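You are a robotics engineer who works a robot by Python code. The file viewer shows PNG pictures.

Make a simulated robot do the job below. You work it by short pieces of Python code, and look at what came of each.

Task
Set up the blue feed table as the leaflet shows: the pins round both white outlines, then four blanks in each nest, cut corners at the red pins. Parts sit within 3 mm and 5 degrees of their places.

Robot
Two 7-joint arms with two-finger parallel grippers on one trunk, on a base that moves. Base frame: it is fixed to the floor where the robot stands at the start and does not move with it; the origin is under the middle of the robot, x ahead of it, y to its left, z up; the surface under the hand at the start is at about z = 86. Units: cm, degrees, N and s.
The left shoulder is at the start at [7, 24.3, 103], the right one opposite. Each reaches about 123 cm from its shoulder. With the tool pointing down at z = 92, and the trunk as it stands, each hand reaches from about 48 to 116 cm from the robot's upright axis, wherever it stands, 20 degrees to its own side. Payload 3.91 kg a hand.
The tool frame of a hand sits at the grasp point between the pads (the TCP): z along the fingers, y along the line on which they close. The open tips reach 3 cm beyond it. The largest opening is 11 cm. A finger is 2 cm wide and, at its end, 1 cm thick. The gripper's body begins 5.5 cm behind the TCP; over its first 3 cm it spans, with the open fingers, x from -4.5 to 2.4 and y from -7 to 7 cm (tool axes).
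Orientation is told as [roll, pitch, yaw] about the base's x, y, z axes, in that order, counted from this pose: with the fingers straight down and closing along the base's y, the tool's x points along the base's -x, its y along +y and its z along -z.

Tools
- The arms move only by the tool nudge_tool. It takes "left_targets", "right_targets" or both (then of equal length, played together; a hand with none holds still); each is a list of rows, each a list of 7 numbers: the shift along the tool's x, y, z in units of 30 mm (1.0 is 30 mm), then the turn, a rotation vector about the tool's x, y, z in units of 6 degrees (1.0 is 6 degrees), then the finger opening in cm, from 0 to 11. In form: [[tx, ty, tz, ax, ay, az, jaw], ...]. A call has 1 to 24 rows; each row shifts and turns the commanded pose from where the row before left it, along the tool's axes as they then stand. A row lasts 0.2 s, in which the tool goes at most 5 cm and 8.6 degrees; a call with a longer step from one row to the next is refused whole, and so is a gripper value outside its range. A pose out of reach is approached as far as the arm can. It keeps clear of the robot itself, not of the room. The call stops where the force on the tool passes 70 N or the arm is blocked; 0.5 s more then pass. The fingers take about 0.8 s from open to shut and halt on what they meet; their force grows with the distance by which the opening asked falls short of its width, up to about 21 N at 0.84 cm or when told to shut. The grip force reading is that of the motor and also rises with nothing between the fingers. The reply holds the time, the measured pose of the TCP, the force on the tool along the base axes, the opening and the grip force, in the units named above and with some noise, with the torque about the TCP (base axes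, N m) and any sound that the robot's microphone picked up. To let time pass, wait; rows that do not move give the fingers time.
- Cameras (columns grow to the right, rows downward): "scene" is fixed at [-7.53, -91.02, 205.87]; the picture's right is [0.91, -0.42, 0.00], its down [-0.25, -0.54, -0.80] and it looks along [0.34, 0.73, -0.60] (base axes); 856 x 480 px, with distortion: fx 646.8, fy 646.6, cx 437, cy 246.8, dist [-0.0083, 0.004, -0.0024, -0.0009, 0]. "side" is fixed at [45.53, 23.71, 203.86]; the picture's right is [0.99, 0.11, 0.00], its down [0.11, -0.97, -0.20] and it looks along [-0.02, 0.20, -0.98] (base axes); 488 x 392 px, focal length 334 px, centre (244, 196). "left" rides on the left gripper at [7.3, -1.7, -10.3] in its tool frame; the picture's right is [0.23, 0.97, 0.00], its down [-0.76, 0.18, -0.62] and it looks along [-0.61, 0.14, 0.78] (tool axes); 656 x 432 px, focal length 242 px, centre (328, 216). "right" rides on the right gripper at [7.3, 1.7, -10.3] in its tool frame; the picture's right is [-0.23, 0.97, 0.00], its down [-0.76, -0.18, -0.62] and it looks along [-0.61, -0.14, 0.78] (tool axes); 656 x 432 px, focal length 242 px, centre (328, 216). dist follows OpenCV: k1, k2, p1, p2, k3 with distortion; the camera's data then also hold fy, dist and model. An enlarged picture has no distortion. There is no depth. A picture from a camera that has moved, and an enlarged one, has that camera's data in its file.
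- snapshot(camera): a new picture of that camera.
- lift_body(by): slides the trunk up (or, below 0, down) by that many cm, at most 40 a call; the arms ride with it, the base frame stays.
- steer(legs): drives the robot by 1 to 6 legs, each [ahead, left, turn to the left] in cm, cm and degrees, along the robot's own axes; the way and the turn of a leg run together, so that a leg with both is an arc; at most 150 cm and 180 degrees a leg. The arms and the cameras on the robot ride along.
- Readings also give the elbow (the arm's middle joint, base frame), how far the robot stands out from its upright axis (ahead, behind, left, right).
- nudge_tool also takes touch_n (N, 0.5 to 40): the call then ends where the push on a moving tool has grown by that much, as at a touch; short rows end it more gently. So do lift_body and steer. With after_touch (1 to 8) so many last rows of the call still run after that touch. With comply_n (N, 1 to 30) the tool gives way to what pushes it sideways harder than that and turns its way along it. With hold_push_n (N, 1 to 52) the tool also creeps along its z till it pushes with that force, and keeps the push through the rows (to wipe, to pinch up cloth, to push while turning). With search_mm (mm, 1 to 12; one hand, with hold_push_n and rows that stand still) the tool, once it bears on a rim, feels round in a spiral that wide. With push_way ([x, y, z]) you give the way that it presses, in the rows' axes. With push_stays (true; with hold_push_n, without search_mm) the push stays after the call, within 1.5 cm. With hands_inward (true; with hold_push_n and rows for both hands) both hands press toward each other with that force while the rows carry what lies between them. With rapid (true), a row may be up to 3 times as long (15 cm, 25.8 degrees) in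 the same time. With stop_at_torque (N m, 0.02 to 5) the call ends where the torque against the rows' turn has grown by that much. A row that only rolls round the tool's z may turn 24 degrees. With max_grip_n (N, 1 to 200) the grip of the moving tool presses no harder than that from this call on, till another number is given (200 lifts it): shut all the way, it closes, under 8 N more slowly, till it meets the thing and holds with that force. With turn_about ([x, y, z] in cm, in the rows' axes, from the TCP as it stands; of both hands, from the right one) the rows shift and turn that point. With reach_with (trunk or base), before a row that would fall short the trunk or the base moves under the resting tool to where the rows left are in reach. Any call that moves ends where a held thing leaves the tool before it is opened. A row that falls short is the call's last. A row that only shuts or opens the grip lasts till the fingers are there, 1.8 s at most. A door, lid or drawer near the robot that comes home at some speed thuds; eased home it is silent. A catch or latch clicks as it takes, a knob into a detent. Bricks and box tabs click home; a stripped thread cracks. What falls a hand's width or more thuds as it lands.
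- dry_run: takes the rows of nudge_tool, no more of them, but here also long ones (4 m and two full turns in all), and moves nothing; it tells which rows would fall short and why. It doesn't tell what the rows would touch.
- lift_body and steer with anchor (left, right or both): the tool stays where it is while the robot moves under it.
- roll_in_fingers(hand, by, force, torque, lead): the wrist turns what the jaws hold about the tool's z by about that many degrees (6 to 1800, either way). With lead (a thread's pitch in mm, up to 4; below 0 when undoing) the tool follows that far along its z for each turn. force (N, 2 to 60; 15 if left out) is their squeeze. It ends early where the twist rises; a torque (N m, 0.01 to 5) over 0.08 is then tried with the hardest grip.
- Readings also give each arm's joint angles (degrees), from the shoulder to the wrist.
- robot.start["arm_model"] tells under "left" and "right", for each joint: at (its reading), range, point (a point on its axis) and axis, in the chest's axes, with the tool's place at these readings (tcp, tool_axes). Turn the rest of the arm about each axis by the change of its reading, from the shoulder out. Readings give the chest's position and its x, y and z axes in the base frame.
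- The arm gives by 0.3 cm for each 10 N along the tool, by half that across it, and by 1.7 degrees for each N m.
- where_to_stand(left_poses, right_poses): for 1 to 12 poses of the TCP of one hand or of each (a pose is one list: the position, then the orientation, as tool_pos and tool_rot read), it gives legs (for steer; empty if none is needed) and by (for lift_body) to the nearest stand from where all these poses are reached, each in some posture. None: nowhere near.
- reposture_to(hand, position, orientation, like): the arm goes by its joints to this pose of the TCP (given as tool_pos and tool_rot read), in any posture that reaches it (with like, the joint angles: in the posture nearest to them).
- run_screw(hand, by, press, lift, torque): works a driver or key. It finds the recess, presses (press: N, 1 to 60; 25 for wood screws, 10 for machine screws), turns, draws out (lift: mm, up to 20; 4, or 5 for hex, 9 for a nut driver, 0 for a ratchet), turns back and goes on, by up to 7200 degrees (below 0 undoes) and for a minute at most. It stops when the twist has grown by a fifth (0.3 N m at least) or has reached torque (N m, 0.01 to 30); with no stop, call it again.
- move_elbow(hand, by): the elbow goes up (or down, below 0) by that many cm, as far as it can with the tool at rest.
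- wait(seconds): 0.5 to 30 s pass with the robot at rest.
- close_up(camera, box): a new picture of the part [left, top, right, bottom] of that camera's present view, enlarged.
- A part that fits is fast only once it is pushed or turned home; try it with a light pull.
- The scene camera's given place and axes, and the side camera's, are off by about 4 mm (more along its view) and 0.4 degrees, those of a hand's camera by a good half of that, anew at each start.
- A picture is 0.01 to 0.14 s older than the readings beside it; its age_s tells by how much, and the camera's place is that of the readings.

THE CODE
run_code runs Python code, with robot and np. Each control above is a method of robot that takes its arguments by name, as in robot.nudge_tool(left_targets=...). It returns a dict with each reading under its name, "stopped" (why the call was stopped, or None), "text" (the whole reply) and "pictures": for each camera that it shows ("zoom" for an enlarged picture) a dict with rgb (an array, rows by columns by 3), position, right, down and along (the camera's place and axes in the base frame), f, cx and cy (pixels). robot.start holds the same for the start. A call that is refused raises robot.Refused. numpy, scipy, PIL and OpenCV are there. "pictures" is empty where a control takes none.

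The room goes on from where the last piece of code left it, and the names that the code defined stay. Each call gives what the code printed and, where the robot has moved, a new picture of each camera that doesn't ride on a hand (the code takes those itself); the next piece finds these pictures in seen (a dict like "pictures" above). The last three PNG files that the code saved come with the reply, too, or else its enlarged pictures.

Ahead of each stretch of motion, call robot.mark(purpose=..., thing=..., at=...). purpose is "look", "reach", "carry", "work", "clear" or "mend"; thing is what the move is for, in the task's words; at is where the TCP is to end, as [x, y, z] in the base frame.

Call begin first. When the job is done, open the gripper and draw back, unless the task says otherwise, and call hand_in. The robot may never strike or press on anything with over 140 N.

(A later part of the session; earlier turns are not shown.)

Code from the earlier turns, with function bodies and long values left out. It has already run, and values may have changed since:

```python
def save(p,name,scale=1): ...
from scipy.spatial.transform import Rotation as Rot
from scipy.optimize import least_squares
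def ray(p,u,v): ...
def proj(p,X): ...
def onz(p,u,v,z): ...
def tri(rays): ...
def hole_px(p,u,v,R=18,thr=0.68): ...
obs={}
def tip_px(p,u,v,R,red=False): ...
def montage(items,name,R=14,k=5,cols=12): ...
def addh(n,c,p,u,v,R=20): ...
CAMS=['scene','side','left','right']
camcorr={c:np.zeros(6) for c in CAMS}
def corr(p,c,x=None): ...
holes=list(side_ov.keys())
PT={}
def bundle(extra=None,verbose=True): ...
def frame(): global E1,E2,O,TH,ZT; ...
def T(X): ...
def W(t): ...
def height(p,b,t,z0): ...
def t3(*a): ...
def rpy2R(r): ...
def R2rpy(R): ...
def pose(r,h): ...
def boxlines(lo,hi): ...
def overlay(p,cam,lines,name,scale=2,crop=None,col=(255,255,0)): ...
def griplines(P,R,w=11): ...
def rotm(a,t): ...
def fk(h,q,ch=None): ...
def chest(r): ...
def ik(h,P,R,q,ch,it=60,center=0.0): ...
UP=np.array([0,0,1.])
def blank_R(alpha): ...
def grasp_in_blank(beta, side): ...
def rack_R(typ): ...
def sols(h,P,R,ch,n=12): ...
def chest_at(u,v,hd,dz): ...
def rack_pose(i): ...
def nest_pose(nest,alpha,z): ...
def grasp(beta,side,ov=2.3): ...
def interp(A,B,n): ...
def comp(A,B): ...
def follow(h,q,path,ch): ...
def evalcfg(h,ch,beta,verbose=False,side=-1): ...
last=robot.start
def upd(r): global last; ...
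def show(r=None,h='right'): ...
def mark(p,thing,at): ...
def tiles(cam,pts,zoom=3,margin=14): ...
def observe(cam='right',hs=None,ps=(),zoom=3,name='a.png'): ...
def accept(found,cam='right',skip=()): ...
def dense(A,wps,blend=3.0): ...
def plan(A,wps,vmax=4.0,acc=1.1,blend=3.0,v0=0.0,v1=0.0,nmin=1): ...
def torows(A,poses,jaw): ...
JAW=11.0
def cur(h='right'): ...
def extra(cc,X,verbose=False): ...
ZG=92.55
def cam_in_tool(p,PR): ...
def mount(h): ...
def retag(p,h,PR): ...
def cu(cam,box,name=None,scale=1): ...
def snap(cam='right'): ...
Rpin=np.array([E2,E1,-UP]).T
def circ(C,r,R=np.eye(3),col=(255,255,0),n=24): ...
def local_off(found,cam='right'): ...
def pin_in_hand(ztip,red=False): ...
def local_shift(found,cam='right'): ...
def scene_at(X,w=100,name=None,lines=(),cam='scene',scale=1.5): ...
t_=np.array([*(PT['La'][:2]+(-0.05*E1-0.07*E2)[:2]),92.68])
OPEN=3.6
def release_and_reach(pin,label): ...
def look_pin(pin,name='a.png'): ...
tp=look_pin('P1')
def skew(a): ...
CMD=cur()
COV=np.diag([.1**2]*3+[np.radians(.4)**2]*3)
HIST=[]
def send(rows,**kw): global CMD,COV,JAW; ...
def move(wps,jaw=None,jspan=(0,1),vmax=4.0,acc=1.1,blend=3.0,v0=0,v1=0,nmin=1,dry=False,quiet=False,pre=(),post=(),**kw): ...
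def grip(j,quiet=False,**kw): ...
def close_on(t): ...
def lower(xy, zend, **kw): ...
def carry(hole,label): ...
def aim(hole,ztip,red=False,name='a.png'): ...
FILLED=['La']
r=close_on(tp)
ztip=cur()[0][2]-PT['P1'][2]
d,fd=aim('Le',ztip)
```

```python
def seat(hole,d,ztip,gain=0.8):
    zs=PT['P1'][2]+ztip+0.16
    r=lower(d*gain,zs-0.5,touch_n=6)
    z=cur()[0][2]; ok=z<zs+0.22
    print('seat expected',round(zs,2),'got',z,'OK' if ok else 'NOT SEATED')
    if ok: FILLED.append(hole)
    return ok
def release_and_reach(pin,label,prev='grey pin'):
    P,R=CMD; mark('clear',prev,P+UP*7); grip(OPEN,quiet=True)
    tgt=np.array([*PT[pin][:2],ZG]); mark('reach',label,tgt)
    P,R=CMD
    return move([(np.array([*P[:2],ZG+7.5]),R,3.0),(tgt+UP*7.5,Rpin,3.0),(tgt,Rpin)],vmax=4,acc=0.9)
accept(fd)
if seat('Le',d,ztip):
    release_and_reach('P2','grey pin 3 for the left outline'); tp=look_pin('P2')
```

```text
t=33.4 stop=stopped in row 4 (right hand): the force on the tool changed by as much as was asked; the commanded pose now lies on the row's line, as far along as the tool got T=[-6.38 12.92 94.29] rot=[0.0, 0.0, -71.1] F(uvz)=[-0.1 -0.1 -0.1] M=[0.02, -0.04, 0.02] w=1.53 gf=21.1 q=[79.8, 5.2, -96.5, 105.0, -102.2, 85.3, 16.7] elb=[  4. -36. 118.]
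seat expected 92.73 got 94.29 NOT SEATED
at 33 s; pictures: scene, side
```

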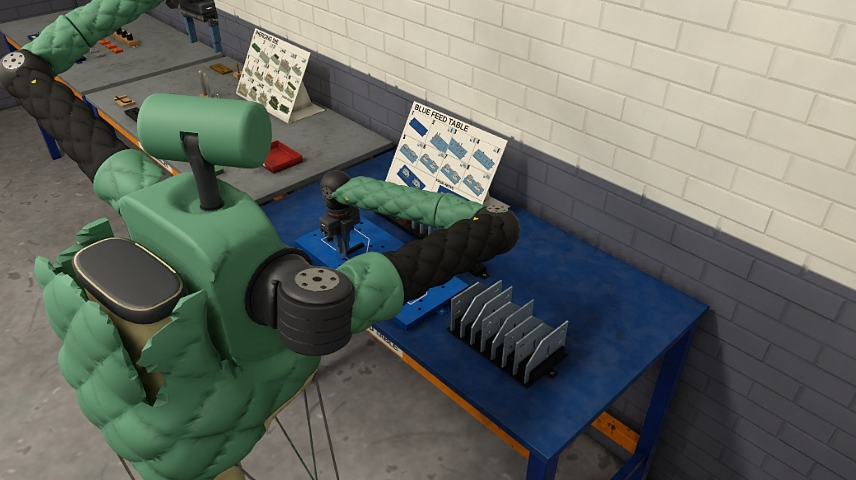

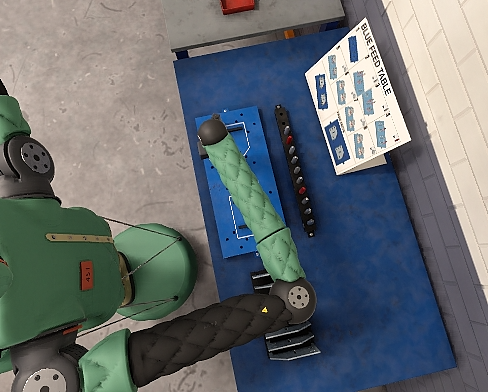

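```python
d,fd=aim('Le',ztip); print(T(CMD[0]).round(2),R2rpy(CMD[1]).round(2)); print(HIST[-3:])
zs=scene_at(PT['Le']+UP*2,50,'b.png',circ(PT['Le'],0.525)[::2],scale=1)
```

```text
Lr2 [1.6 5.8] 
1 holes, shift [ 0.1  -0.13  0.03] pin in hand [-0.05 -0.01 -0.82] need (u,v) -0.02 -0.23
[-6.46 12.77 94.29] [ 6.000e-02  6.000e-02 -7.138e+01]
[(28.6, array([19.93, 21.88, 92.51]), array([0.04, 0.04, 0.06]), array([0., 0., 0.])), (32.0, array([-6.43, 12.8 , 95.25]), array([-0.17,  0.16, -0.07]), array([0.09, 0.03, 0.18])), (33.4, array([-6.46, 12.77, 94.29]), array([0.07, 0.15, 0.  ]), array([-0.08,  0.04,  0.28]))]
at 33 s; pictures: a.png, b.png
```

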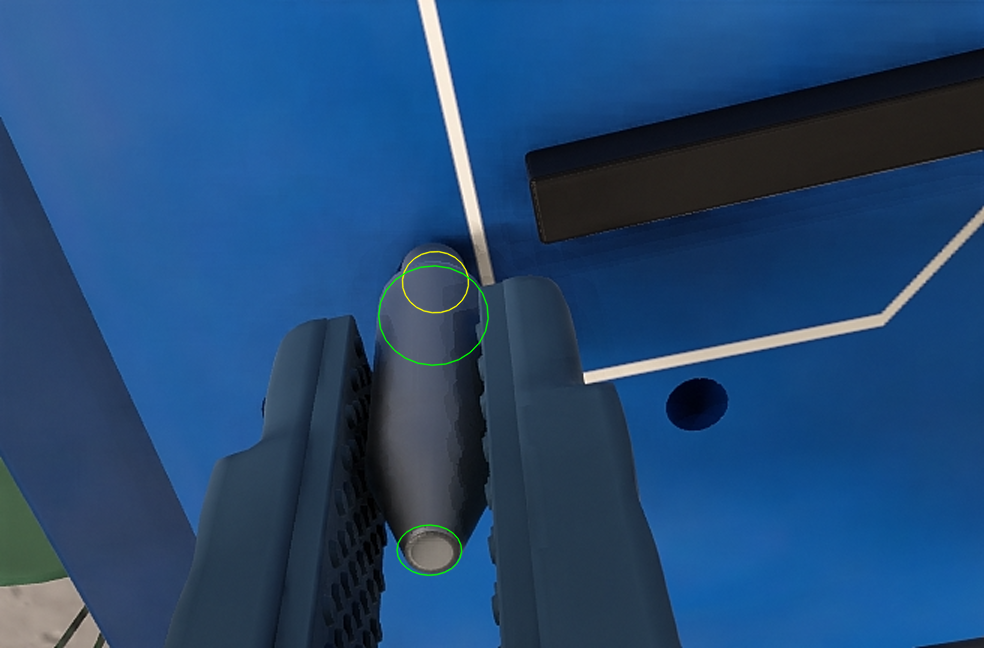

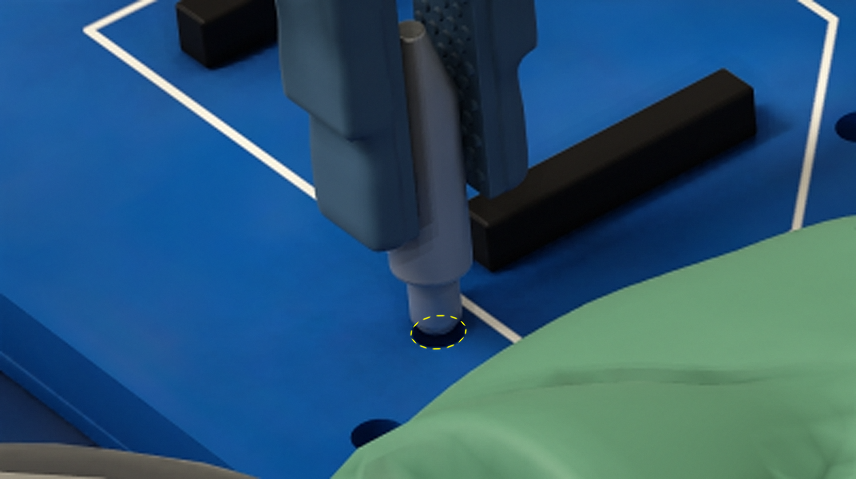

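```python
def lower(xy,zend,first=None,**kw):
    A=CMD; z=A[0][2]; zs=[] if first is None else [z-first]
    if zs: z=zs[0]
    while z>zend+1e-6:
        z=max(zend,z-(0.4 if z>zend+1.1 else 0.25)); zs.append(z)
    ps=[(np.array([*(A[0][:2]+xy),z]),A[1]) for k,z in enumerate(zs)]
    r=send(torows(A,ps,JAW),**kw); show(r); return r
def seat(hole,d,ztip,gain=1.0,first=None,touch=8):
    zs=PT['P1'][2]+ztip+0.16
    r=lower(d*gain,zs-0.55,first,touch_n=touch)
    z=cur()[0][2]; ok=z<zs+0.25
    print('seat expected',round(zs,2),'got',z,'OK' if ok else 'NOT SEATED')
    if ok: FILLED.append(hole)
    return ok
if seat('Le',d,ztip,first=0.0):
    release_and_reach('P2','grey pin 3 for the left outline'); tp=look_pin('P2')
```

```text
t=35.5 stop=stopped in row 8 (right hand): the force on the tool changed by as much as was asked; the commanded pose now lies on the row's line, as far along as the tool got T=[-6.49 12.68 92.77] rot=[-0.1, 0.3, -71.2] F(uvz)=[-0.1  0.7 -0.3] M=[0.05, 0.01, -0.01] w=1.53 gf=20.7 q=[78.9, 5.4, -97.3, 105.0, -103.3, 84.4, 16.7] elb=[  4. -37. 118.]
seat expected 92.73 got 92.77 OK
t=39.7 stop=None T=[19.89 18.32 92.67] rot=[0.1, 0.1, -71.1] F(uvz)=[-0.6  0.4  0.2] M=[-0.03, -0.05, -0.02] w=3.61 gf=0.1 q=[80.3, -2.3, -93.9, 66.1, -98.0, 82.2, -14.9] elb=[  3. -29. 119.]
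   track err (array([-0.1 ,  0.11,  0.12]), array([ 0.13, -0.06,  0.18]))
pin in tool: predicted [-0.11  0.1  -0.71] seen [-0.21 -0.09 -0.71]
at 40 s; pictures: scene, side, a.png
```

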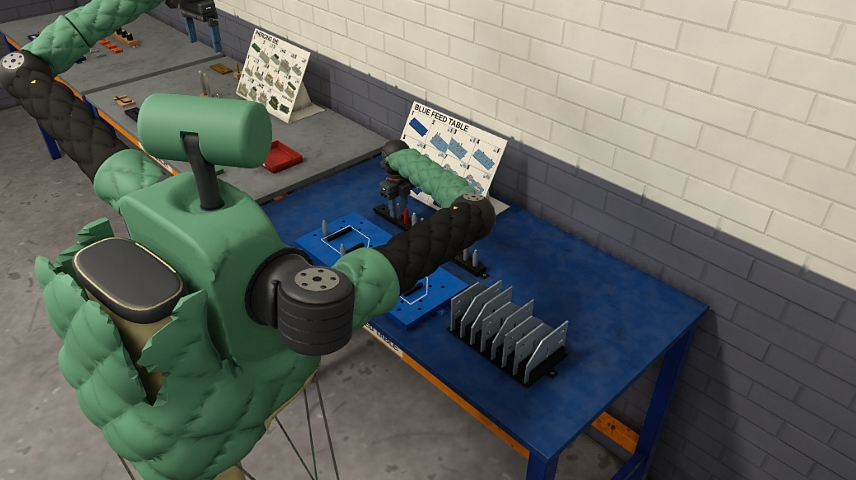

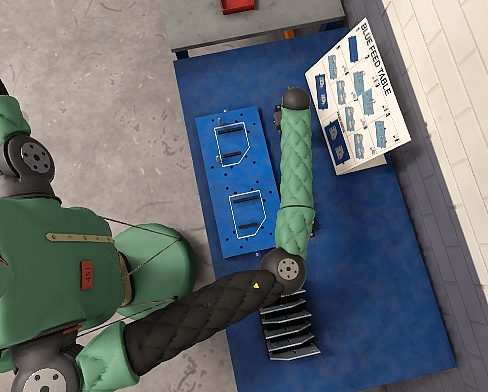

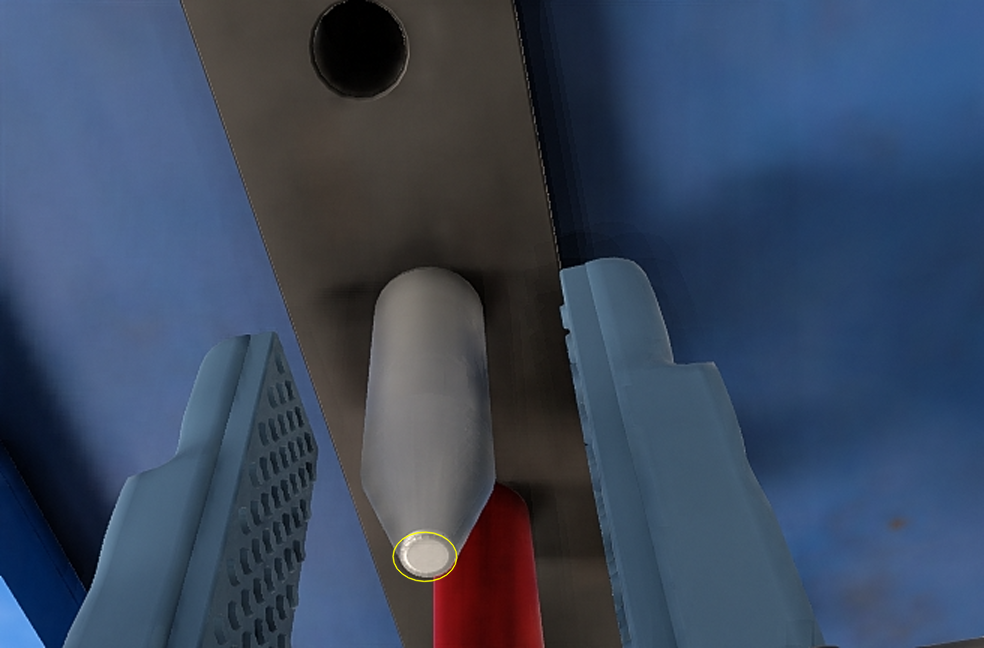

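```python
BIAS=np.array([-0.12,-0.06])
def close_on(t):
    rows=[]
    if np.hypot(t[0]*0.6,t[1])>0.17: rows=[[float(t[0]/3),float(t[1]/3),0,0,0,0,JAW-0.7],[0,0,0,0,0,0,JAW-1.3]]
    r=send(rows+[[0,0,0,0,0,0,0]]); show(r)
    return (cur()[0][2]+CMD[0][2])/2-PT['P1'][2]
def release_and_reach(pin,label,prev='grey pin'):
    P,R=CMD; mark('clear',prev,P+UP*7); grip(OPEN,quiet=True)
    tgt=np.array([*PT[pin][:2],ZG])+Rpin@np.array([*BIAS,0]); mark('reach',label,tgt)
    P,R=CMD
    return move([(np.array([*P[:2],ZG+7.5]),R,3.0),(tgt+UP*7.5,Rpin,3.0),(tgt,Rpin)],vmax=4,acc=0.9)
HB=np.zeros(3)
def carry(hole,label,tpx=0.0):
    P,R=CMD; tgt=np.array([*PT[hole][:2],P[2]+2.2])-Rpin[:,0]*tpx+HB; mark('carry',label,[*PT[hole][:2],ZG+0.2])
    return move([(np.array([*P[:2],ZG+8.8]),R,4.0),(np.array([*tgt[:2],ZG+8.8]),Rpin,3.0),(tgt+UP*0.25,Rpin)],vmax=4,acc=0.8,v1=0.3,post=[[0,0,0.17/3,0,0,0,0],[0,0,0.08/3,0,0,0,0]])
ztip=close_on(tp); tpx=tp[0] if np.hypot(tp[0]*0.6,tp[1])<=0.17 else 0
carry('Ld','grey pin 3 to the left outline',tpx); d,fd=aim('Ld',ztip)
```

```text
t=41.1 stop=None T=[19.89 18.35 92.68] rot=[0.1, 0.0, -71.1] F(uvz)=[0.6 0.2 0. ] M=[0.0, -0.03, 0.0] w=1.53 gf=20.9 q=[80.3, -2.3, -93.9, 66.0, -98.0, 82.3, -14.9] elb=[  3. -29. 119.]
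t=44.6 stop=None T=[-2.55  9.77 94.7 ] rot=[0.1, 0.0, -71.1] F(uvz)=[ 0.6  0.5 -0.6] M=[0.01, 0.0, -0.01] w=1.53 gf=20.8 q=[80.6, 9.1, -96.1, 105.0, -101.6, 84.9, 12.7] elb=[  4. -40. 120.]
   track err (array([-0.05, -0.01, -0.15]), array([ 0.03, -0.09,  0.18]))
Rb [-2.2  2.8] Lr2 [-3.4  4.3] Rb2 [-2.3  2.9] 
3 holes, shift [-0.05 -0.1   0.02] pin in hand [-0.14 -0.01 -0.72] need (u,v) -0.07 -0.14
at 45 s; pictures: scene, side, a.png
```

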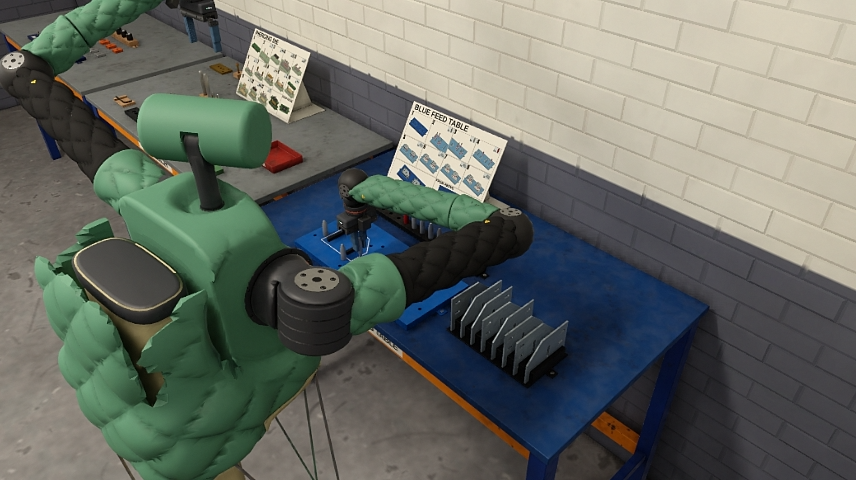

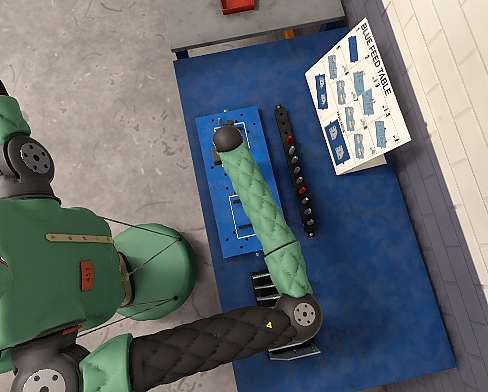

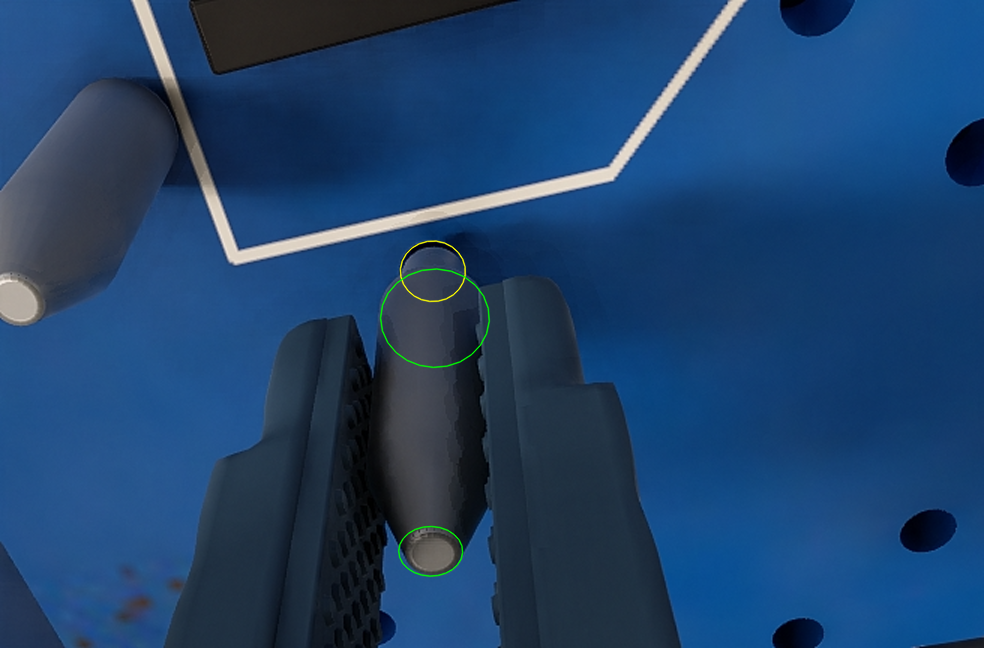

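```python
accept(fd)
ok=seat('Ld',d,ztip,first=0.1)
import inspect
def bundle2(verbose=True):
    names=[n for n in obs if len(obs[n])>=2]
    pics={}
    for i,n in enumerate(names):
        for c,p,u,v in obs[n]: e=pics.setdefault(id(p),(c,p,[],[])); e[2].append(i); e[3].append((u,v))
    views={}
    for c,p,_,_ in pics.values():
        if c in('left','right'): views.setdefault((c,)+tuple(np.round(p['position'],3)),len(views))
    nv=len(views)
    x0=np.concatenate([np.concatenate([camcorr[c] for c in CAMS]),np.zeros(6*nv),np.ravel([PT[n] for n in names])])
    hi=[names.index(n) for n in holes]+[names.index('cRF'),names.index('cLF')]; pi=[names.index(f'P{i}') for i in range(12)]
    def res(x,show=False):
        cc={c:x[6*i:6*i+6] for i,c in enumerate(CAMS)}
        V=x[24:24+6*nv].reshape(-1,6); X=x[24+6*nv:].reshape(-1,3); out=[]
        for c,p,idx,uv in pics.values():
            xx=cc[c]
            if c in('left','right'): xx=xx+V[views[(c,)+tuple(np.round(p['position'],3))]]
            out.append((proj(corr(p,c,xx),X[idx])-np.array(uv)).ravel()/0.4)
        if show: print('px rms',np.sqrt(np.mean(np.concatenate(out)**2))*0.4); print(V.round(2))
        for c in CAMS: out.append(cc[c]/(np.array([.4,.4,.7,.4,.4,.4]) if c in('scene','side') else np.array([.2,.2,.3,.22,.22,.22])))
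        out.append((V/np.array([.07,.07,.07,.06,.06,.06])).ravel())
        out.append((X[hi,2]-X[hi,2].mean())/0.01); out.append((X[pi,2]-X[pi,2].mean())/0.02)
        out.append(extra(cc,{n:X[i] for i,n in enumerate(names)}))
        return np.concatenate(out)
    s=least_squares(res,x0,loss='soft_l1',f_scale=2,max_nfev=15)
    for i,c in enumerate(CAMS): camcorr[c]=s.x[6*i:6*i+6].copy()
    old=dict(PT)
    for n,X in zip(names,s.x[24+6*nv:].reshape(-1,3)): PT[n]=X
    if verbose:
        res(s.x,True); print(camcorr['right'].round(2),[(n,(PT[n]-old[n]).round(2)) for n in('La','Rd','P0','P11')])
bundle2(); frame(); Rpin=np.array([E2,E1,-UP]).T; print(TH,ZT,PT['P1'][2])
```

```text
t=46.8 stop=stopped in row 8 (right hand): the force on the tool changed by as much as was asked; the commanded pose now lies on the row's line, as far along as the tool got T=[-2.57  9.59 92.8 ] rot=[0.1, -0.1, -71.3] F(uvz)=[-0.9 -1.9 -0.4] M=[-0.08, -0.02, 0.02] w=1.53 gf=20.8 q=[79.5, 9.1, -97.1, 104.5, -102.8, 84.1, 12.5] elb=[  4. -40. 118.]
seat expected 92.83 got 92.8 OK
px rms 0.156030938706216
[[ 0.06 -0.   -0.08  0.04 -0.    0.08]
 [-0.02  0.05 -0.04 -0.01 -0.02 -0.03]
 [ 0.05  0.01 -0.03 -0.01 -0.01  0.  ]
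 [-0.04 -0.02  0.06 -0.   -0.01 -0.02]
 [ 0.02 -0.02 -0.    0.    0.   -0.01]
 [-0.   -0.04  0.01 -0.   -0.01  0.03]
 [ 0.03 -0.05 -0.03  0.02  0.    0.  ]
 [-0.04  0.02 -0.03 -0.02  0.03 -0.01]]
[ 0.08 -0.12 -0.03  0.22 -0.02 -0.01] [('La', array([-0.05, -0.01,  0.03])), ('Rd', array([-0.06, -0.03,  0.02])), ('P0', array([-0.03, -0.02,  0.02])), ('P11', array([-0.05, -0.03,  0.02]))]
18.694075236586 88.0895460165526 93.40830960802371
at 47 s; pictures: scene, side
```

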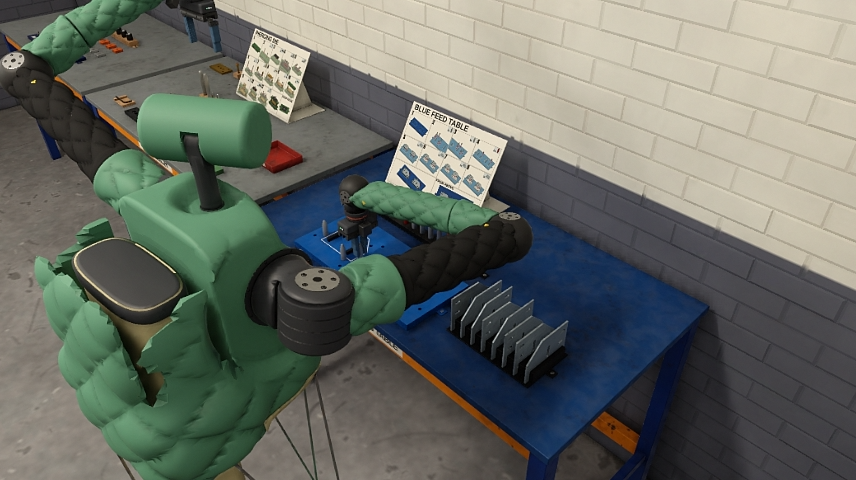

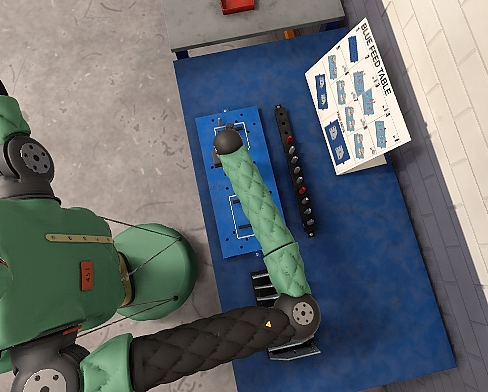

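```python
BIAS=np.array([-0.09,-0.03]); HB=-0.05*E2
def do_pin(pin,hole,label,where,prev='grey pin'):
    global ztip,d,fd,tp
    red=pin in('P3','P8')
    release_and_reach(pin,f'{label} for the {where}',prev); tp=look_pin(pin,None)
    if np.abs(tp[:2]).max()>0.5: print('pin far off'); return False
    ztip=close_on(tp); tpx=tp[0] if np.hypot(tp[0]*0.6,tp[1])<=0.17 else 0
    if not 1.3<last['right_grip_width']<1.7: print('bad grip'); return False
    carry(hole,f'{label} to the {where}',tpx); d,fd=aim(hole,ztip,red); accept(fd)
    if np.linalg.norm(d)>0.45 or len(fd)<1: print('check aim'); return False
    return seat(hole,d,ztip,first=0.1)
ok=do_pin('P4','Lb','grey pin 4','left outline')
```

```text
t=50.7 stop=None T=[19.99 10.42 92.45] rot=[0.1, -0.1, -71.6] F(uvz)=[-0.3  0.3  0.7] M=[-0.01, -0.01, 0.01] w=3.6 gf=0.0 q=[80.3, 6.3, -94.1, 76.1, -98.5, 82.3, -13.1] elb=[  4. -37. 119.]
   track err (array([ 0.03, -0.09, -0.1 ]), array([-0.06, -0.13, -0.29]))
pin in tool: predicted [ 0.18  0.   -0.96] seen [ 0.15  0.01 -0.96]
t=51.4 stop=None T=[20.03 10.46 92.46] rot=[-0.1, 0.0, -71.6] F(uvz)=[0.5 0.2 0.3] M=[-0.02, 0.01, 0.04] w=1.53 gf=20.6 q=[80.4, 6.2, -94.1, 75.9, -98.4, 82.3, -13.1] elb=[  4. -38. 119.]
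t=55.1 stop=None T=[ 3.17 26.14 94.78] rot=[-0.1, 0.0, -71.6] F(uvz)=[ 0.2  0.8 -1.1] M=[-0.04, 0.02, 0.02] w=1.53 gf=20.6 q=[80.9, -7.8, -95.0, 78.9, -98.6, 84.2, 3.8] elb=[  2. -24. 120.]
   track err (array([ 0.16, -0.12,  0.1 ]), array([-0.03,  0.09, -0.29]))
Lc [2.  5.6] La2 [1.5 7. ] 
2 holes, shift [ 0.06 -0.12  0.11] pin in hand [ 0.1  -0.   -0.94] need (u,v) -0.17 0.09
t=57.4 stop=stopped in row 9 (right hand): the force on the tool changed by as much as was asked; the commanded pose now lies on the row's line, as far along as the tool got T=[ 2.94 26.34 92.74] rot=[-0.1, -0.2, -71.5] F(uvz)=[ 0.7 -1.1 -0.6] M=[-0.04, -0.03, -0.01] w=1.53 gf=21.6 q=[79.8, -8.2, -96.0, 78.1, -99.4, 83.3, 3.7] elb=[  1. -24. 119.]
seat expected 92.63 got 92.74 OK
at 57 s; pictures: scene, side, a.png
```

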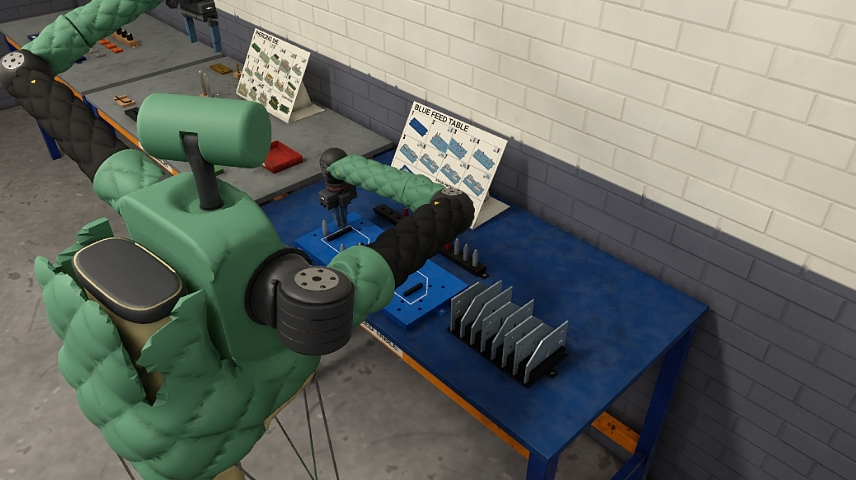

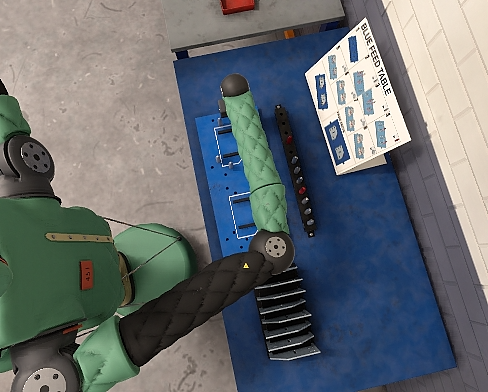

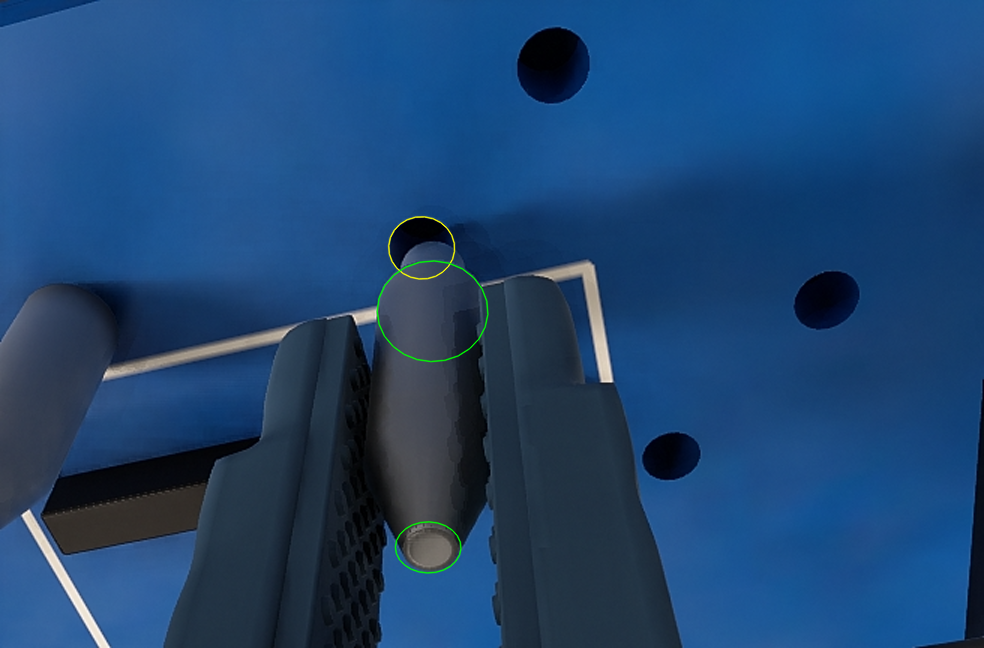

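```python
_tiles=tiles
def tiles(cam,pts,zoom=3,margin=23): return _tiles(cam,pts,zoom,margin)
ok=do_pin('P5','Lc','grey pin 5','left outline')
```

```text
t=61.3 stop=None T=[20.03  6.63 92.49] rot=[0.1, 0.1, -71.2] F(uvz)=[ 0.4 -0.1  0.5] M=[0.02, -0.03, 0.04] w=3.64 gf=0.1 q=[80.8, 10.2, -94.7, 80.1, -98.3, 81.6, -13.4] elb=[  4. -41. 120.]
   track err (array([ 0.07, -0.07, -0.06]), array([ 0.13, -0.06,  0.11]))
pin in tool: predicted [ 0.16 -0.04 -0.92] seen [ 0.11 -0.02 -0.92]
t=62.1 stop=None T=[20.01  6.62 92.53] rot=[0.1, 0.1, -71.2] F(uvz)=[ 0.   0.  -1.2] M=[-0.02, 0.03, -0.03] w=1.51 gf=21.3 q=[80.8, 10.3, -94.7, 80.1, -98.2, 81.7, -13.3] elb=[  4. -41. 119.]
t=65.4 stop=None T=[ 6.47 21.35 94.76] rot=[0.1, 0.1, -71.2] F(uvz)=[ 1.   0.4 -0.3] M=[0.04, 0.01, 0.01] w=1.51 gf=21.3 q=[81.4, -2.6, -95.1, 81.9, -98.3, 83.7, 1.1] elb=[  3. -29. 120.]
   track err (array([ 0.03, -0.01,  0.05]), array([ 0.13, -0.06,  0.11]))
Lc2 [-1.   1.6] Lb2 [-2.5  0.7] 
2 holes, shift [-0.03 -0.01  0.08] pin in hand [ 0.11  0.01 -0.89] need (u,v) -0.11 0.05
t=67.7 stop=stopped in row 9 (right hand): the force on the tool changed by as much as was asked; the commanded pose now lies on the row's line, as far along as the tool got T=[ 6.36 21.4  92.69] rot=[0.0, -0.2, -71.2] F(uvz)=[ 0.2 -2.5  0.6] M=[-0.09, -0.07, 0.01] w=1.51 gf=20.9 q=[80.3, -2.9, -96.0, 81.1, -99.1, 82.8, 1.0] elb=[  3. -29. 119.]
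seat expected 92.68 got 92.69 OK
at 68 s; pictures: scene, side, a.png
```

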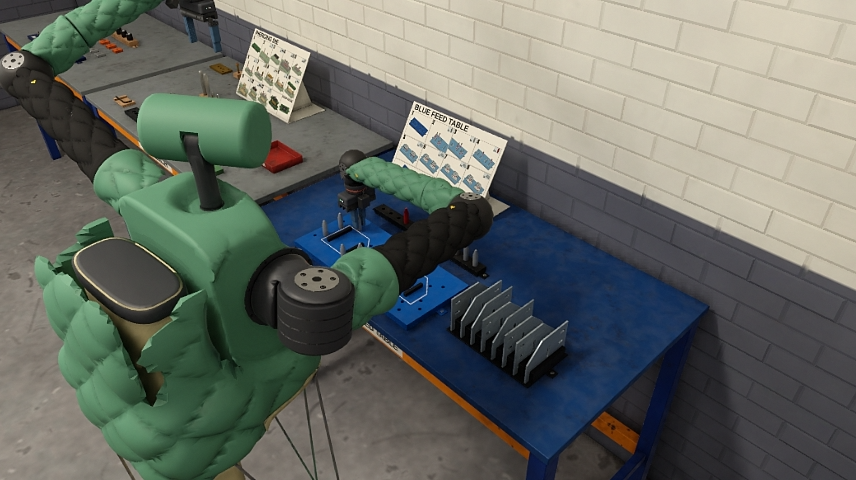

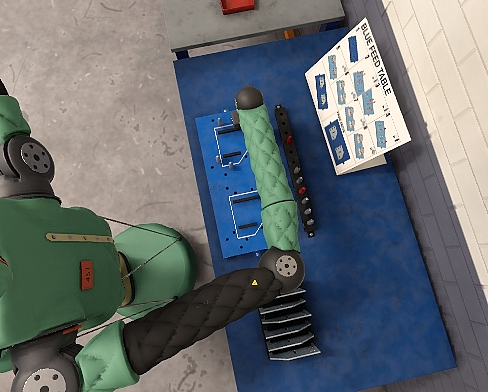

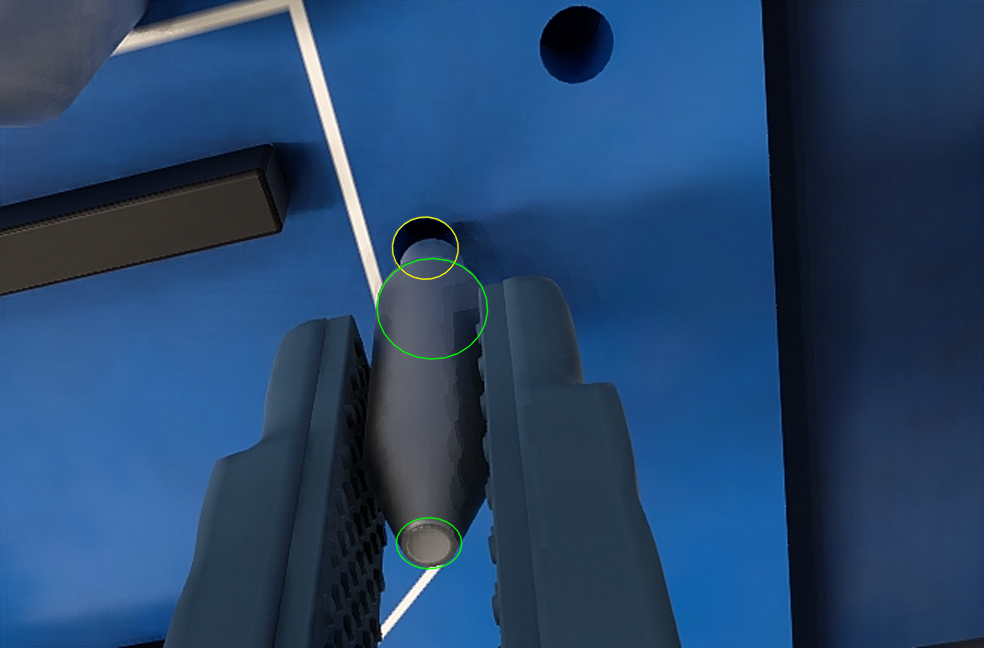

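```python
BIAS=np.array([-0.03,-0.03]); HB=-0.07*E2-0.05*E1
_aim=aim
def aim(*a,**k):
    d,fd=_aim(*a,**k); return d-0.04*E2[:2],fd
ok=do_pin('P6','Ra','grey pin 6','right outline')
if ok: ok=do_pin('P7','Rb','grey pin 7','right outline')
```

```text
t=71.5 stop=None T=[19.85  3.06 92.67] rot=[-0.1, -0.3, -71.2] F(uvz)=[0.4 0.7 0.1] M=[0.0, -0.01, -0.02] w=3.61 gf=0.1 q=[81.0, 14.0, -95.0, 83.7, -98.3, 81.8, -13.4] elb=[  4. -45. 120.]
   track err (array([-0.12,  0.1 ,  0.12]), array([-0.32, -0.  ,  0.11]))
pin in tool: predicted [-0.07  0.15 -0.74] seen [-0.03  0.04 -0.74]
t=72.2 stop=None T=[19.81  3.07 92.72] rot=[0.3, 0.1, -71.2] F(uvz)=[ 1.  -0.5  0.9] M=[-0.07, -0.06, 0.02] w=1.5 gf=20.4 q=[81.0, 14.1, -94.9, 84.0, -98.6, 81.5, -13.2] elb=[  4. -45. 120.]
t=75.9 stop=None T=[-3.100e+00  6.000e-02  9.469e+01] rot=[0.2, 0.2, -71.2] F(uvz)=[ 0.3  0.8 -1. ] M=[0.01, 0.03, -0.01] w=1.5 gf=20.8 q=[80.6, 19.4, -97.0, 115.0, -103.1, 84.4, 12.6] elb=[  3. -50. 120.]
   track err (array([-0.05,  0.11, -0.15]), array([ 0.25, -0.13,  0.11]))
Ra2 [ 0.  -3.4] Ld2 [-0.1 -4.8] Rb [ 1. -3.] Rc2 [ 1.8 -2.9] Rb2 [ 1.6 -3.5] Rc [ 1.4 -2.5] 
6 holes, shift [ 0.    0.08 -0.  ] pin in hand [-0.01  0.01 -0.73] need (u,v) 0.07 -0.01
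t=78.2 stop=stopped in row 9 (right hand): the force on the tool changed by as much as was asked; the commanded pose now lies on the row's line, as far along as the tool got T=[-3.020e+00 -2.000e-02  9.289e+01] rot=[0.1, 0.0, -71.2] F(uvz)=[-0.5 -0.6 -1.3] M=[-0.02, 0.01, 0.03] w=1.5 gf=20.6 q=[79.4, 19.3, -97.9, 114.2, -104.4, 83.6, 12.2] elb=[  3. -50. 119.]
seat expected 92.84 got 92.89 OK
t=81.8 stop=None T=[19.99 -0.7  92.61] rot=[0.0, -0.1, -71.2] F(uvz)=[ 0.1 -1.2 -0.7] M=[0.05, 0.02, 0.02] w=3.6 gf=0.0 q=[80.7, 17.9, -94.7, 87.1, -99.0, 81.7, -13.9] elb=[  4. -48. 120.]
   track err (array([0.02, 0.15, 0.06]), array([-0.09, -0.03,  0.11]))
pin in tool: predicted [-0.12  0.01 -0.79] seen [-0.04  0.02 -0.79]
t=82.6 stop=None T=[19.9  -0.89 92.46] rot=[0.0, -0.1, -71.2] F(uvz)=[0.6 0.3 0.2] M=[-0.02, -0.03, 0.01] w=1.54 gf=21.1 q=[80.7, 17.9, -94.8, 87.1, -98.9, 81.7, -13.9] elb=[  4. -48. 120.]
t=85.7 stop=None T=[ 2.84 -0.11 94.75] rot=[0.0, -0.1, -71.2] F(uvz)=[-0.5  0.3 -0.7] M=[0.0, -0.01, -0.02] w=1.54 gf=20.8 q=[81.1, 19.9, -96.0, 108.6, -101.3, 84.1, 5.6] elb=[  3. -50. 120.]
   track err (array([-0.12, -0.08, -0.04]), array([-0.09, -0.03,  0.11]))
Ld2 [-3.2  5. ] Ra2 [-2.4  4.3] Rc2 [-1.   4.5] Rb2 [-1.6  5. ] Rc [-1.   4.2] 
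5 holes, shift [-0.03 -0.08  0.1 ] pin in hand [-0.06 -0.02 -0.88] need (u,v) 0.08 0.12
t=88.1 stop=stopped in row 9 (right hand): the force on the tool changed by as much as was asked; the commanded pose now lies on the row's line, as far along as the tool got T=[2.970e+00 5.000e-02 9.271e+01] rot=[-0.1, -0.2, -71.3] F(uvz)=[ 0.3 -1.9 -0.8] M=[-0.05, 0.03, -0.02] w=1.52 gf=21.3 q=[79.9, 19.6, -96.8, 107.7, -102.6, 83.2, 5.3] elb=[  3. -50. 119.]
seat expected 92.69 got 92.71 OK
at 88 s; pictures: scene, side, a.png
```

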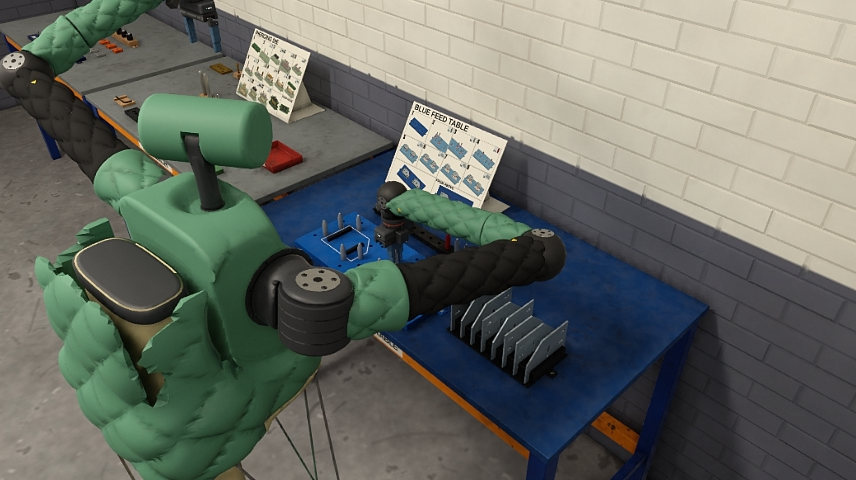

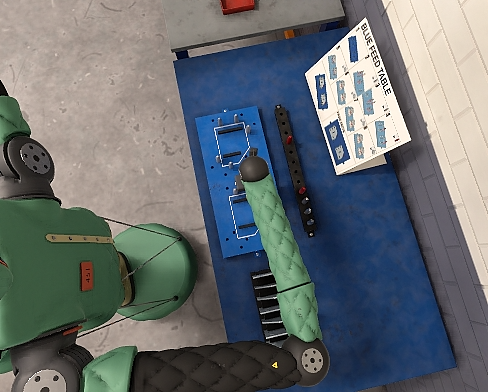

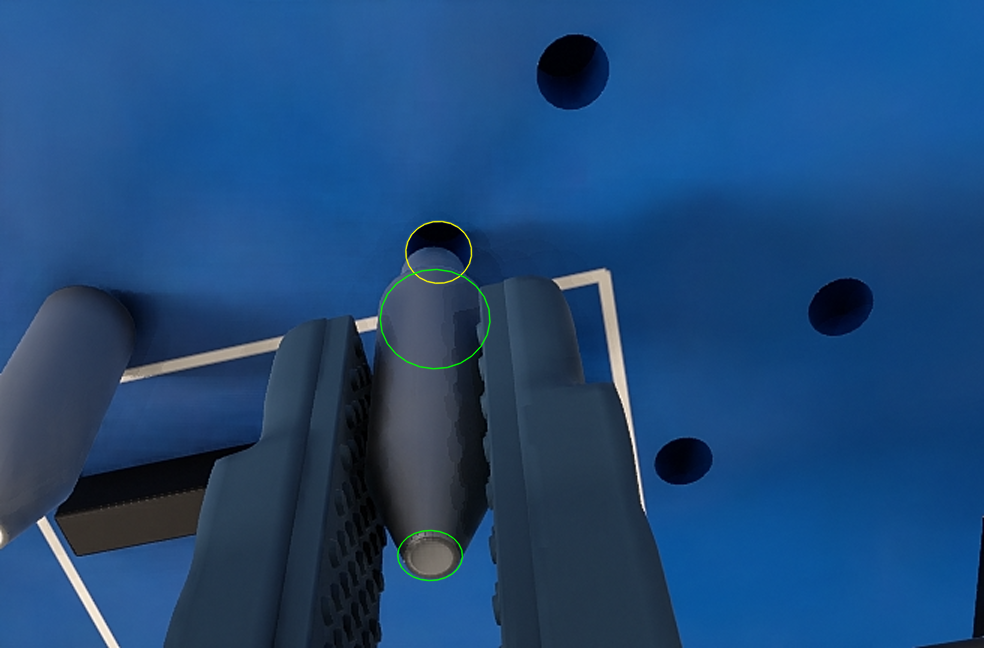

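```python
np.set_printoptions(suppress=True)
HB=-0.04*E2-0.02*E1
ok=do_pin('P9','Rc','grey pin 8','right outline')
if ok: ok=do_pin('P10','Re','grey pin 9','right outline')
if ok: ok=do_pin('P11','Rd','grey pin 10','right outline')
```

```text
t=91.5 stop=None T=[19.95 -8.47 92.35] rot=[0.0, 0.0, -71.2] F(uvz)=[ 0.  -0.2 -0.9] M=[-0.04, -0.02, -0.02] w=3.61 gf=0.2 q=[80.3, 25.5, -94.8, 92.7, -99.6, 81.1, -15.8] elb=[  2. -55. 120.]
   track err (array([-0.02, -0.02, -0.2 ]), array([0.  , 0.  , 0.11]))
pin in tool: predicted [ 0.05  0.05 -1.06] seen [ 0.11 -0.   -1.06]
t=92.3 stop=None T=[19.89 -8.52 92.36] rot=[0.0, -0.1, -71.2] F(uvz)=[ 0.   0.  -0.7] M=[0.04, -0.02, -0.01] w=1.54 gf=20.9 q=[80.4, 25.5, -94.8, 92.7, -99.5, 81.2, -15.8] elb=[  2. -56. 120.]
t=95.3 stop=None T=[ 6.37 -5.08 94.71] rot=[0.0, -0.1, -71.2] F(uvz)=[ 0.1 -0.  -0.5] M=[0.0, 0.0, 0.01] w=1.54 gf=21.2 q=[80.7, 25.3, -95.3, 108.7, -101.4, 83.7, 0.4] elb=[  2. -55. 120.]
   track err (array([-0.04, -0.01,  0.11]), array([-0.09, -0.03,  0.11]))
Rc2 [ 2.8 -0.3] Rb2 [ 1.2 -1.6] Rr [1.2 2.3] 
3 holes, shift [0.04 0.04 0.12] pin in hand [ 0.09  0.04 -1.03] need (u,v) 0.08 0.1
t=97.7 stop=stopped in row 9 (right hand): the force on the tool changed by as much as was asked; the commanded pose now lies on the row's line, as far along as the tool got T=[ 6.51 -5.08 92.56] rot=[-0.1, 0.0, -71.3] F(uvz)=[ 0.2 -1.6  1.2] M=[-0.05, -0.03, -0.01] w=1.52 gf=21.3 q=[79.4, 24.9, -96.1, 107.8, -102.8, 82.8, 0.0] elb=[  2. -55. 119.]
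seat expected 92.54 got 92.56 OK
t=101.2 stop=None T=[ 19.97 -12.33  92.66] rot=[-0.1, 0.0, -71.3] F(uvz)=[-0.2 -0.6  1.9] M=[0.0, -0.02, -0.02] w=3.62 gf=0.1 q=[79.9, 29.1, -94.2, 95.0, -99.9, 81.5, -17.2] elb=[  1. -59. 120.]
   track err (array([ 0.01, -0.07,  0.11]), array([-0.03,  0.09,  0.01]))
pin in tool: predicted [ 0.1   0.02 -0.75] seen [ 0.02  0.03 -0.75]
t=102.0 stop=None T=[ 19.95 -12.3   92.7 ] rot=[0.1, 0.3, -71.2] F(uvz)=[ 0.6 -0.1  2.3] M=[-0.03, -0.01, 0.02] w=1.52 gf=21.5 q=[79.9, 29.3, -94.2, 95.2, -100.2, 81.2, -17.1] elb=[  1. -59. 120.]
t=106.4 stop=None T=[ -6.44 -13.67  94.67] rot=[0.0, 0.1, -71.2] F(uvz)=[ 0.7 -0.2 -0.3] M=[0.0, 0.02, 0.01] w=1.52 gf=20.7 q=[79.1, 34.5, -97.5, 128.6, -106.1, 84.9, 11.3] elb=[ -1. -64. 120.]
   track err (array([ 0.  ,  0.02, -0.16]), array([0.09, 0.03, 0.11]))
Rr [3.4 0.1] Rd [ 2.8 -0.1] Rr2 [ 3.5 -0.2] 
3 holes, shift [0.07 0.01 0.01] pin in hand [ 0.01 -0.   -0.74] need (u,v) 0.06 -0.0
t=108.6 stop=stopped in row 8 (right hand): the force on the tool changed by as much as was asked; the commanded pose now lies on the row's line, as far along as the tool got T=[ -6.44 -13.69  92.77] rot=[0.0, 0.1, -71.2] F(uvz)=[0.5 0.5 0.9] M=[0.05, -0.01, -0.01] w=1.52 gf=21.1 q=[77.7, 34.5, -98.3, 127.9, -107.9, 84.1, 10.9] elb=[ -1. -63. 118.]
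seat expected 92.83 got 92.77 OK
t=113.0 stop=None T=[ 19.84 -16.    92.45] rot=[0.0, 0.0, -71.2] F(uvz)=[-0.4 -0.7  1. ] M=[-0.02, -0.02, -0.02] w=3.59 gf=0.1 q=[80.3, 32.9, -94.4, 97.3, -99.8, 81.1, -18.6] elb=[ -0. -62. 120.]
   track err (array([-0.13,  0.06, -0.1 ]), array([-0.  ,  0.  ,  0.11]))
pin in tool: predicted [-0.03  0.15 -0.96] seen [ 0.11  0.14 -0.96]
t=113.7 stop=None T=[ 19.97 -15.93  92.62] rot=[0.0, 0.0, -71.2] F(uvz)=[ 0.7 -0.8 -0.1] M=[-0.01, -0.07, 0.0] w=1.51 gf=20.6 q=[80.3, 32.8, -94.4, 97.3, -99.7, 81.2, -18.6] elb=[ -0. -62. 120.]
t=117.0 stop=None T=[ -2.67 -16.87  94.85] rot=[-0.1, 0.0, -71.2] F(uvz)=[ 0.7  0.2 -1. ] M=[0.01, 0.0, 0.01] w=1.5 gf=21.1 q=[79.3, 38.8, -96.6, 126.4, -105.0, 84.2, 4.8] elb=[ -3. -67. 120.]
   track err (array([-0.15,  0.15,  0.17]), array([-0.03,  0.09,  0.11]))
Rr [-0.8 -3.2] Rr2 [ 0.4 -2. ] 
2 holes, shift [-0.05  0.06  0.05] pin in hand [ 0.01  0.01 -0.86] need (u,v) 0.12 0.07
t=119.3 stop=stopped in row 9 (right hand): the force on the tool changed by as much as was asked; the commanded pose now lies on the row's line, as far along as the tool got T=[ -2.47 -16.94  92.79] rot=[-0.2, 0.0, -71.2] F(uvz)=[-1.3 -0.3  0.3] M=[-0.02, 0.05, 0.0] w=1.5 gf=20.7 q=[77.8, 38.5, -97.3, 125.5, -106.7, 83.4, 4.4] elb=[ -3. -67. 119.]
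seat expected 92.71 got 92.79 OK
at 119 s; pictures: scene, side, a.png
```

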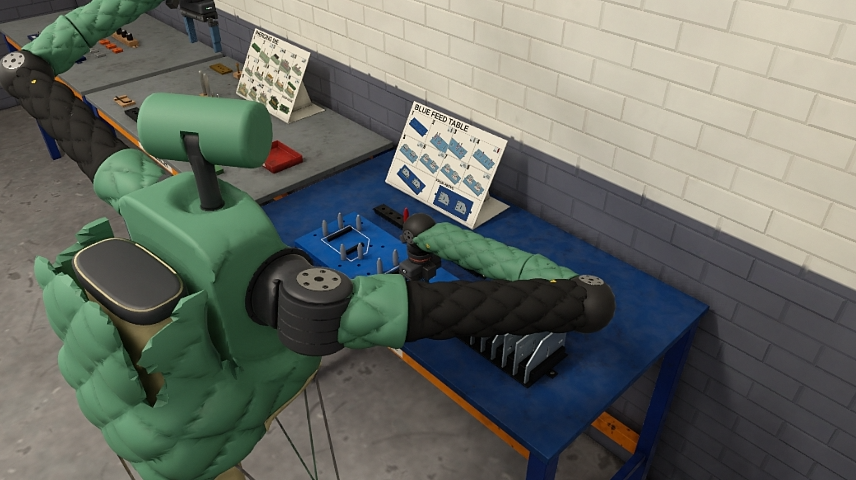

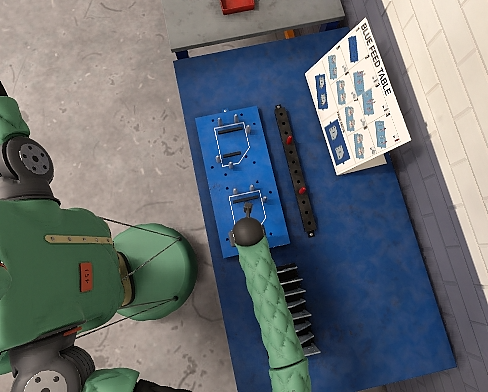

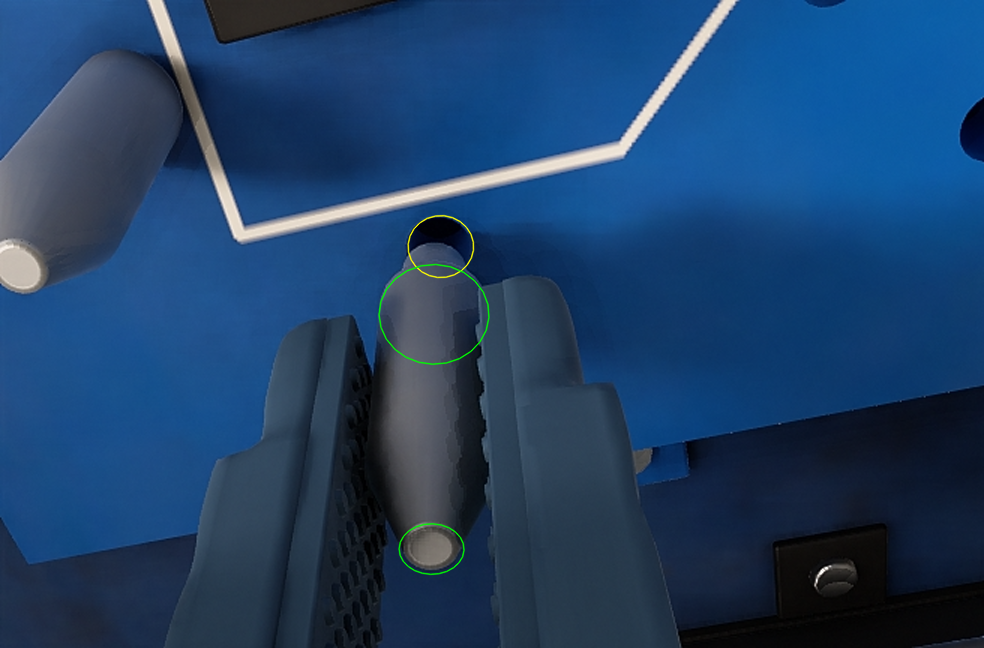

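```python
release_and_reach('P3','red pin for the left outline'); tp=look_pin('P3','b.png')
if np.abs(tp[:2]).max()<0.4:
    ztip=close_on(tp*0)
    carry('Lr','red pin to the left outline',0); d,fd=aim('Lr',ztip,True); accept(fd)
```

```text
t=124.7 stop=None T=[20.08 14.32 92.58] rot=[-0.1, -0.1, -71.2] F(uvz)=[ 0.   0.  -0.9] M=[0.0, -0.02, 0.02] w=3.62 gf=0.0 q=[79.6, 2.0, -93.1, 71.1, -99.0, 83.1, -14.3] elb=[  4. -33. 119.]
   track err (array([ 0.12, -0.05,  0.03]), array([-0.13,  0.06,  0.11]))
pin in tool: predicted [ 0.08 -0.09 -0.82] seen [ 0.08 -0.09 -0.82]
t=125.5 stop=None T=[20.05 14.3  92.61] rot=[0.1, 0.1, -71.1] F(uvz)=[1.1 0.1 0.1] M=[0.0, -0.01, -0.03] w=1.51 gf=21.1 q=[79.6, 2.1, -93.0, 71.3, -99.1, 83.0, -14.2] elb=[  3. -34. 118.]
t=128.7 stop=None T=[ 3.52 12.37 94.82] rot=[0.1, 0.1, -71.1] F(uvz)=[-0.3  0.5 -0.4] M=[0.0, 0.0, -0.01] w=1.5 gf=21.5 q=[80.0, 7.1, -94.3, 95.9, -100.9, 85.2, 5.6] elb=[  4. -38. 119.]
   track err (array([-0.11,  0.05,  0.05]), array([ 0.13, -0.06,  0.21]))

0 holes, shift [0. 0. 0.] pin in hand [-0.3  -0.04 -0.82] need (u,v) 0.09 0.27
at 129 s; pictures: scene, side, b.png, a.png
```

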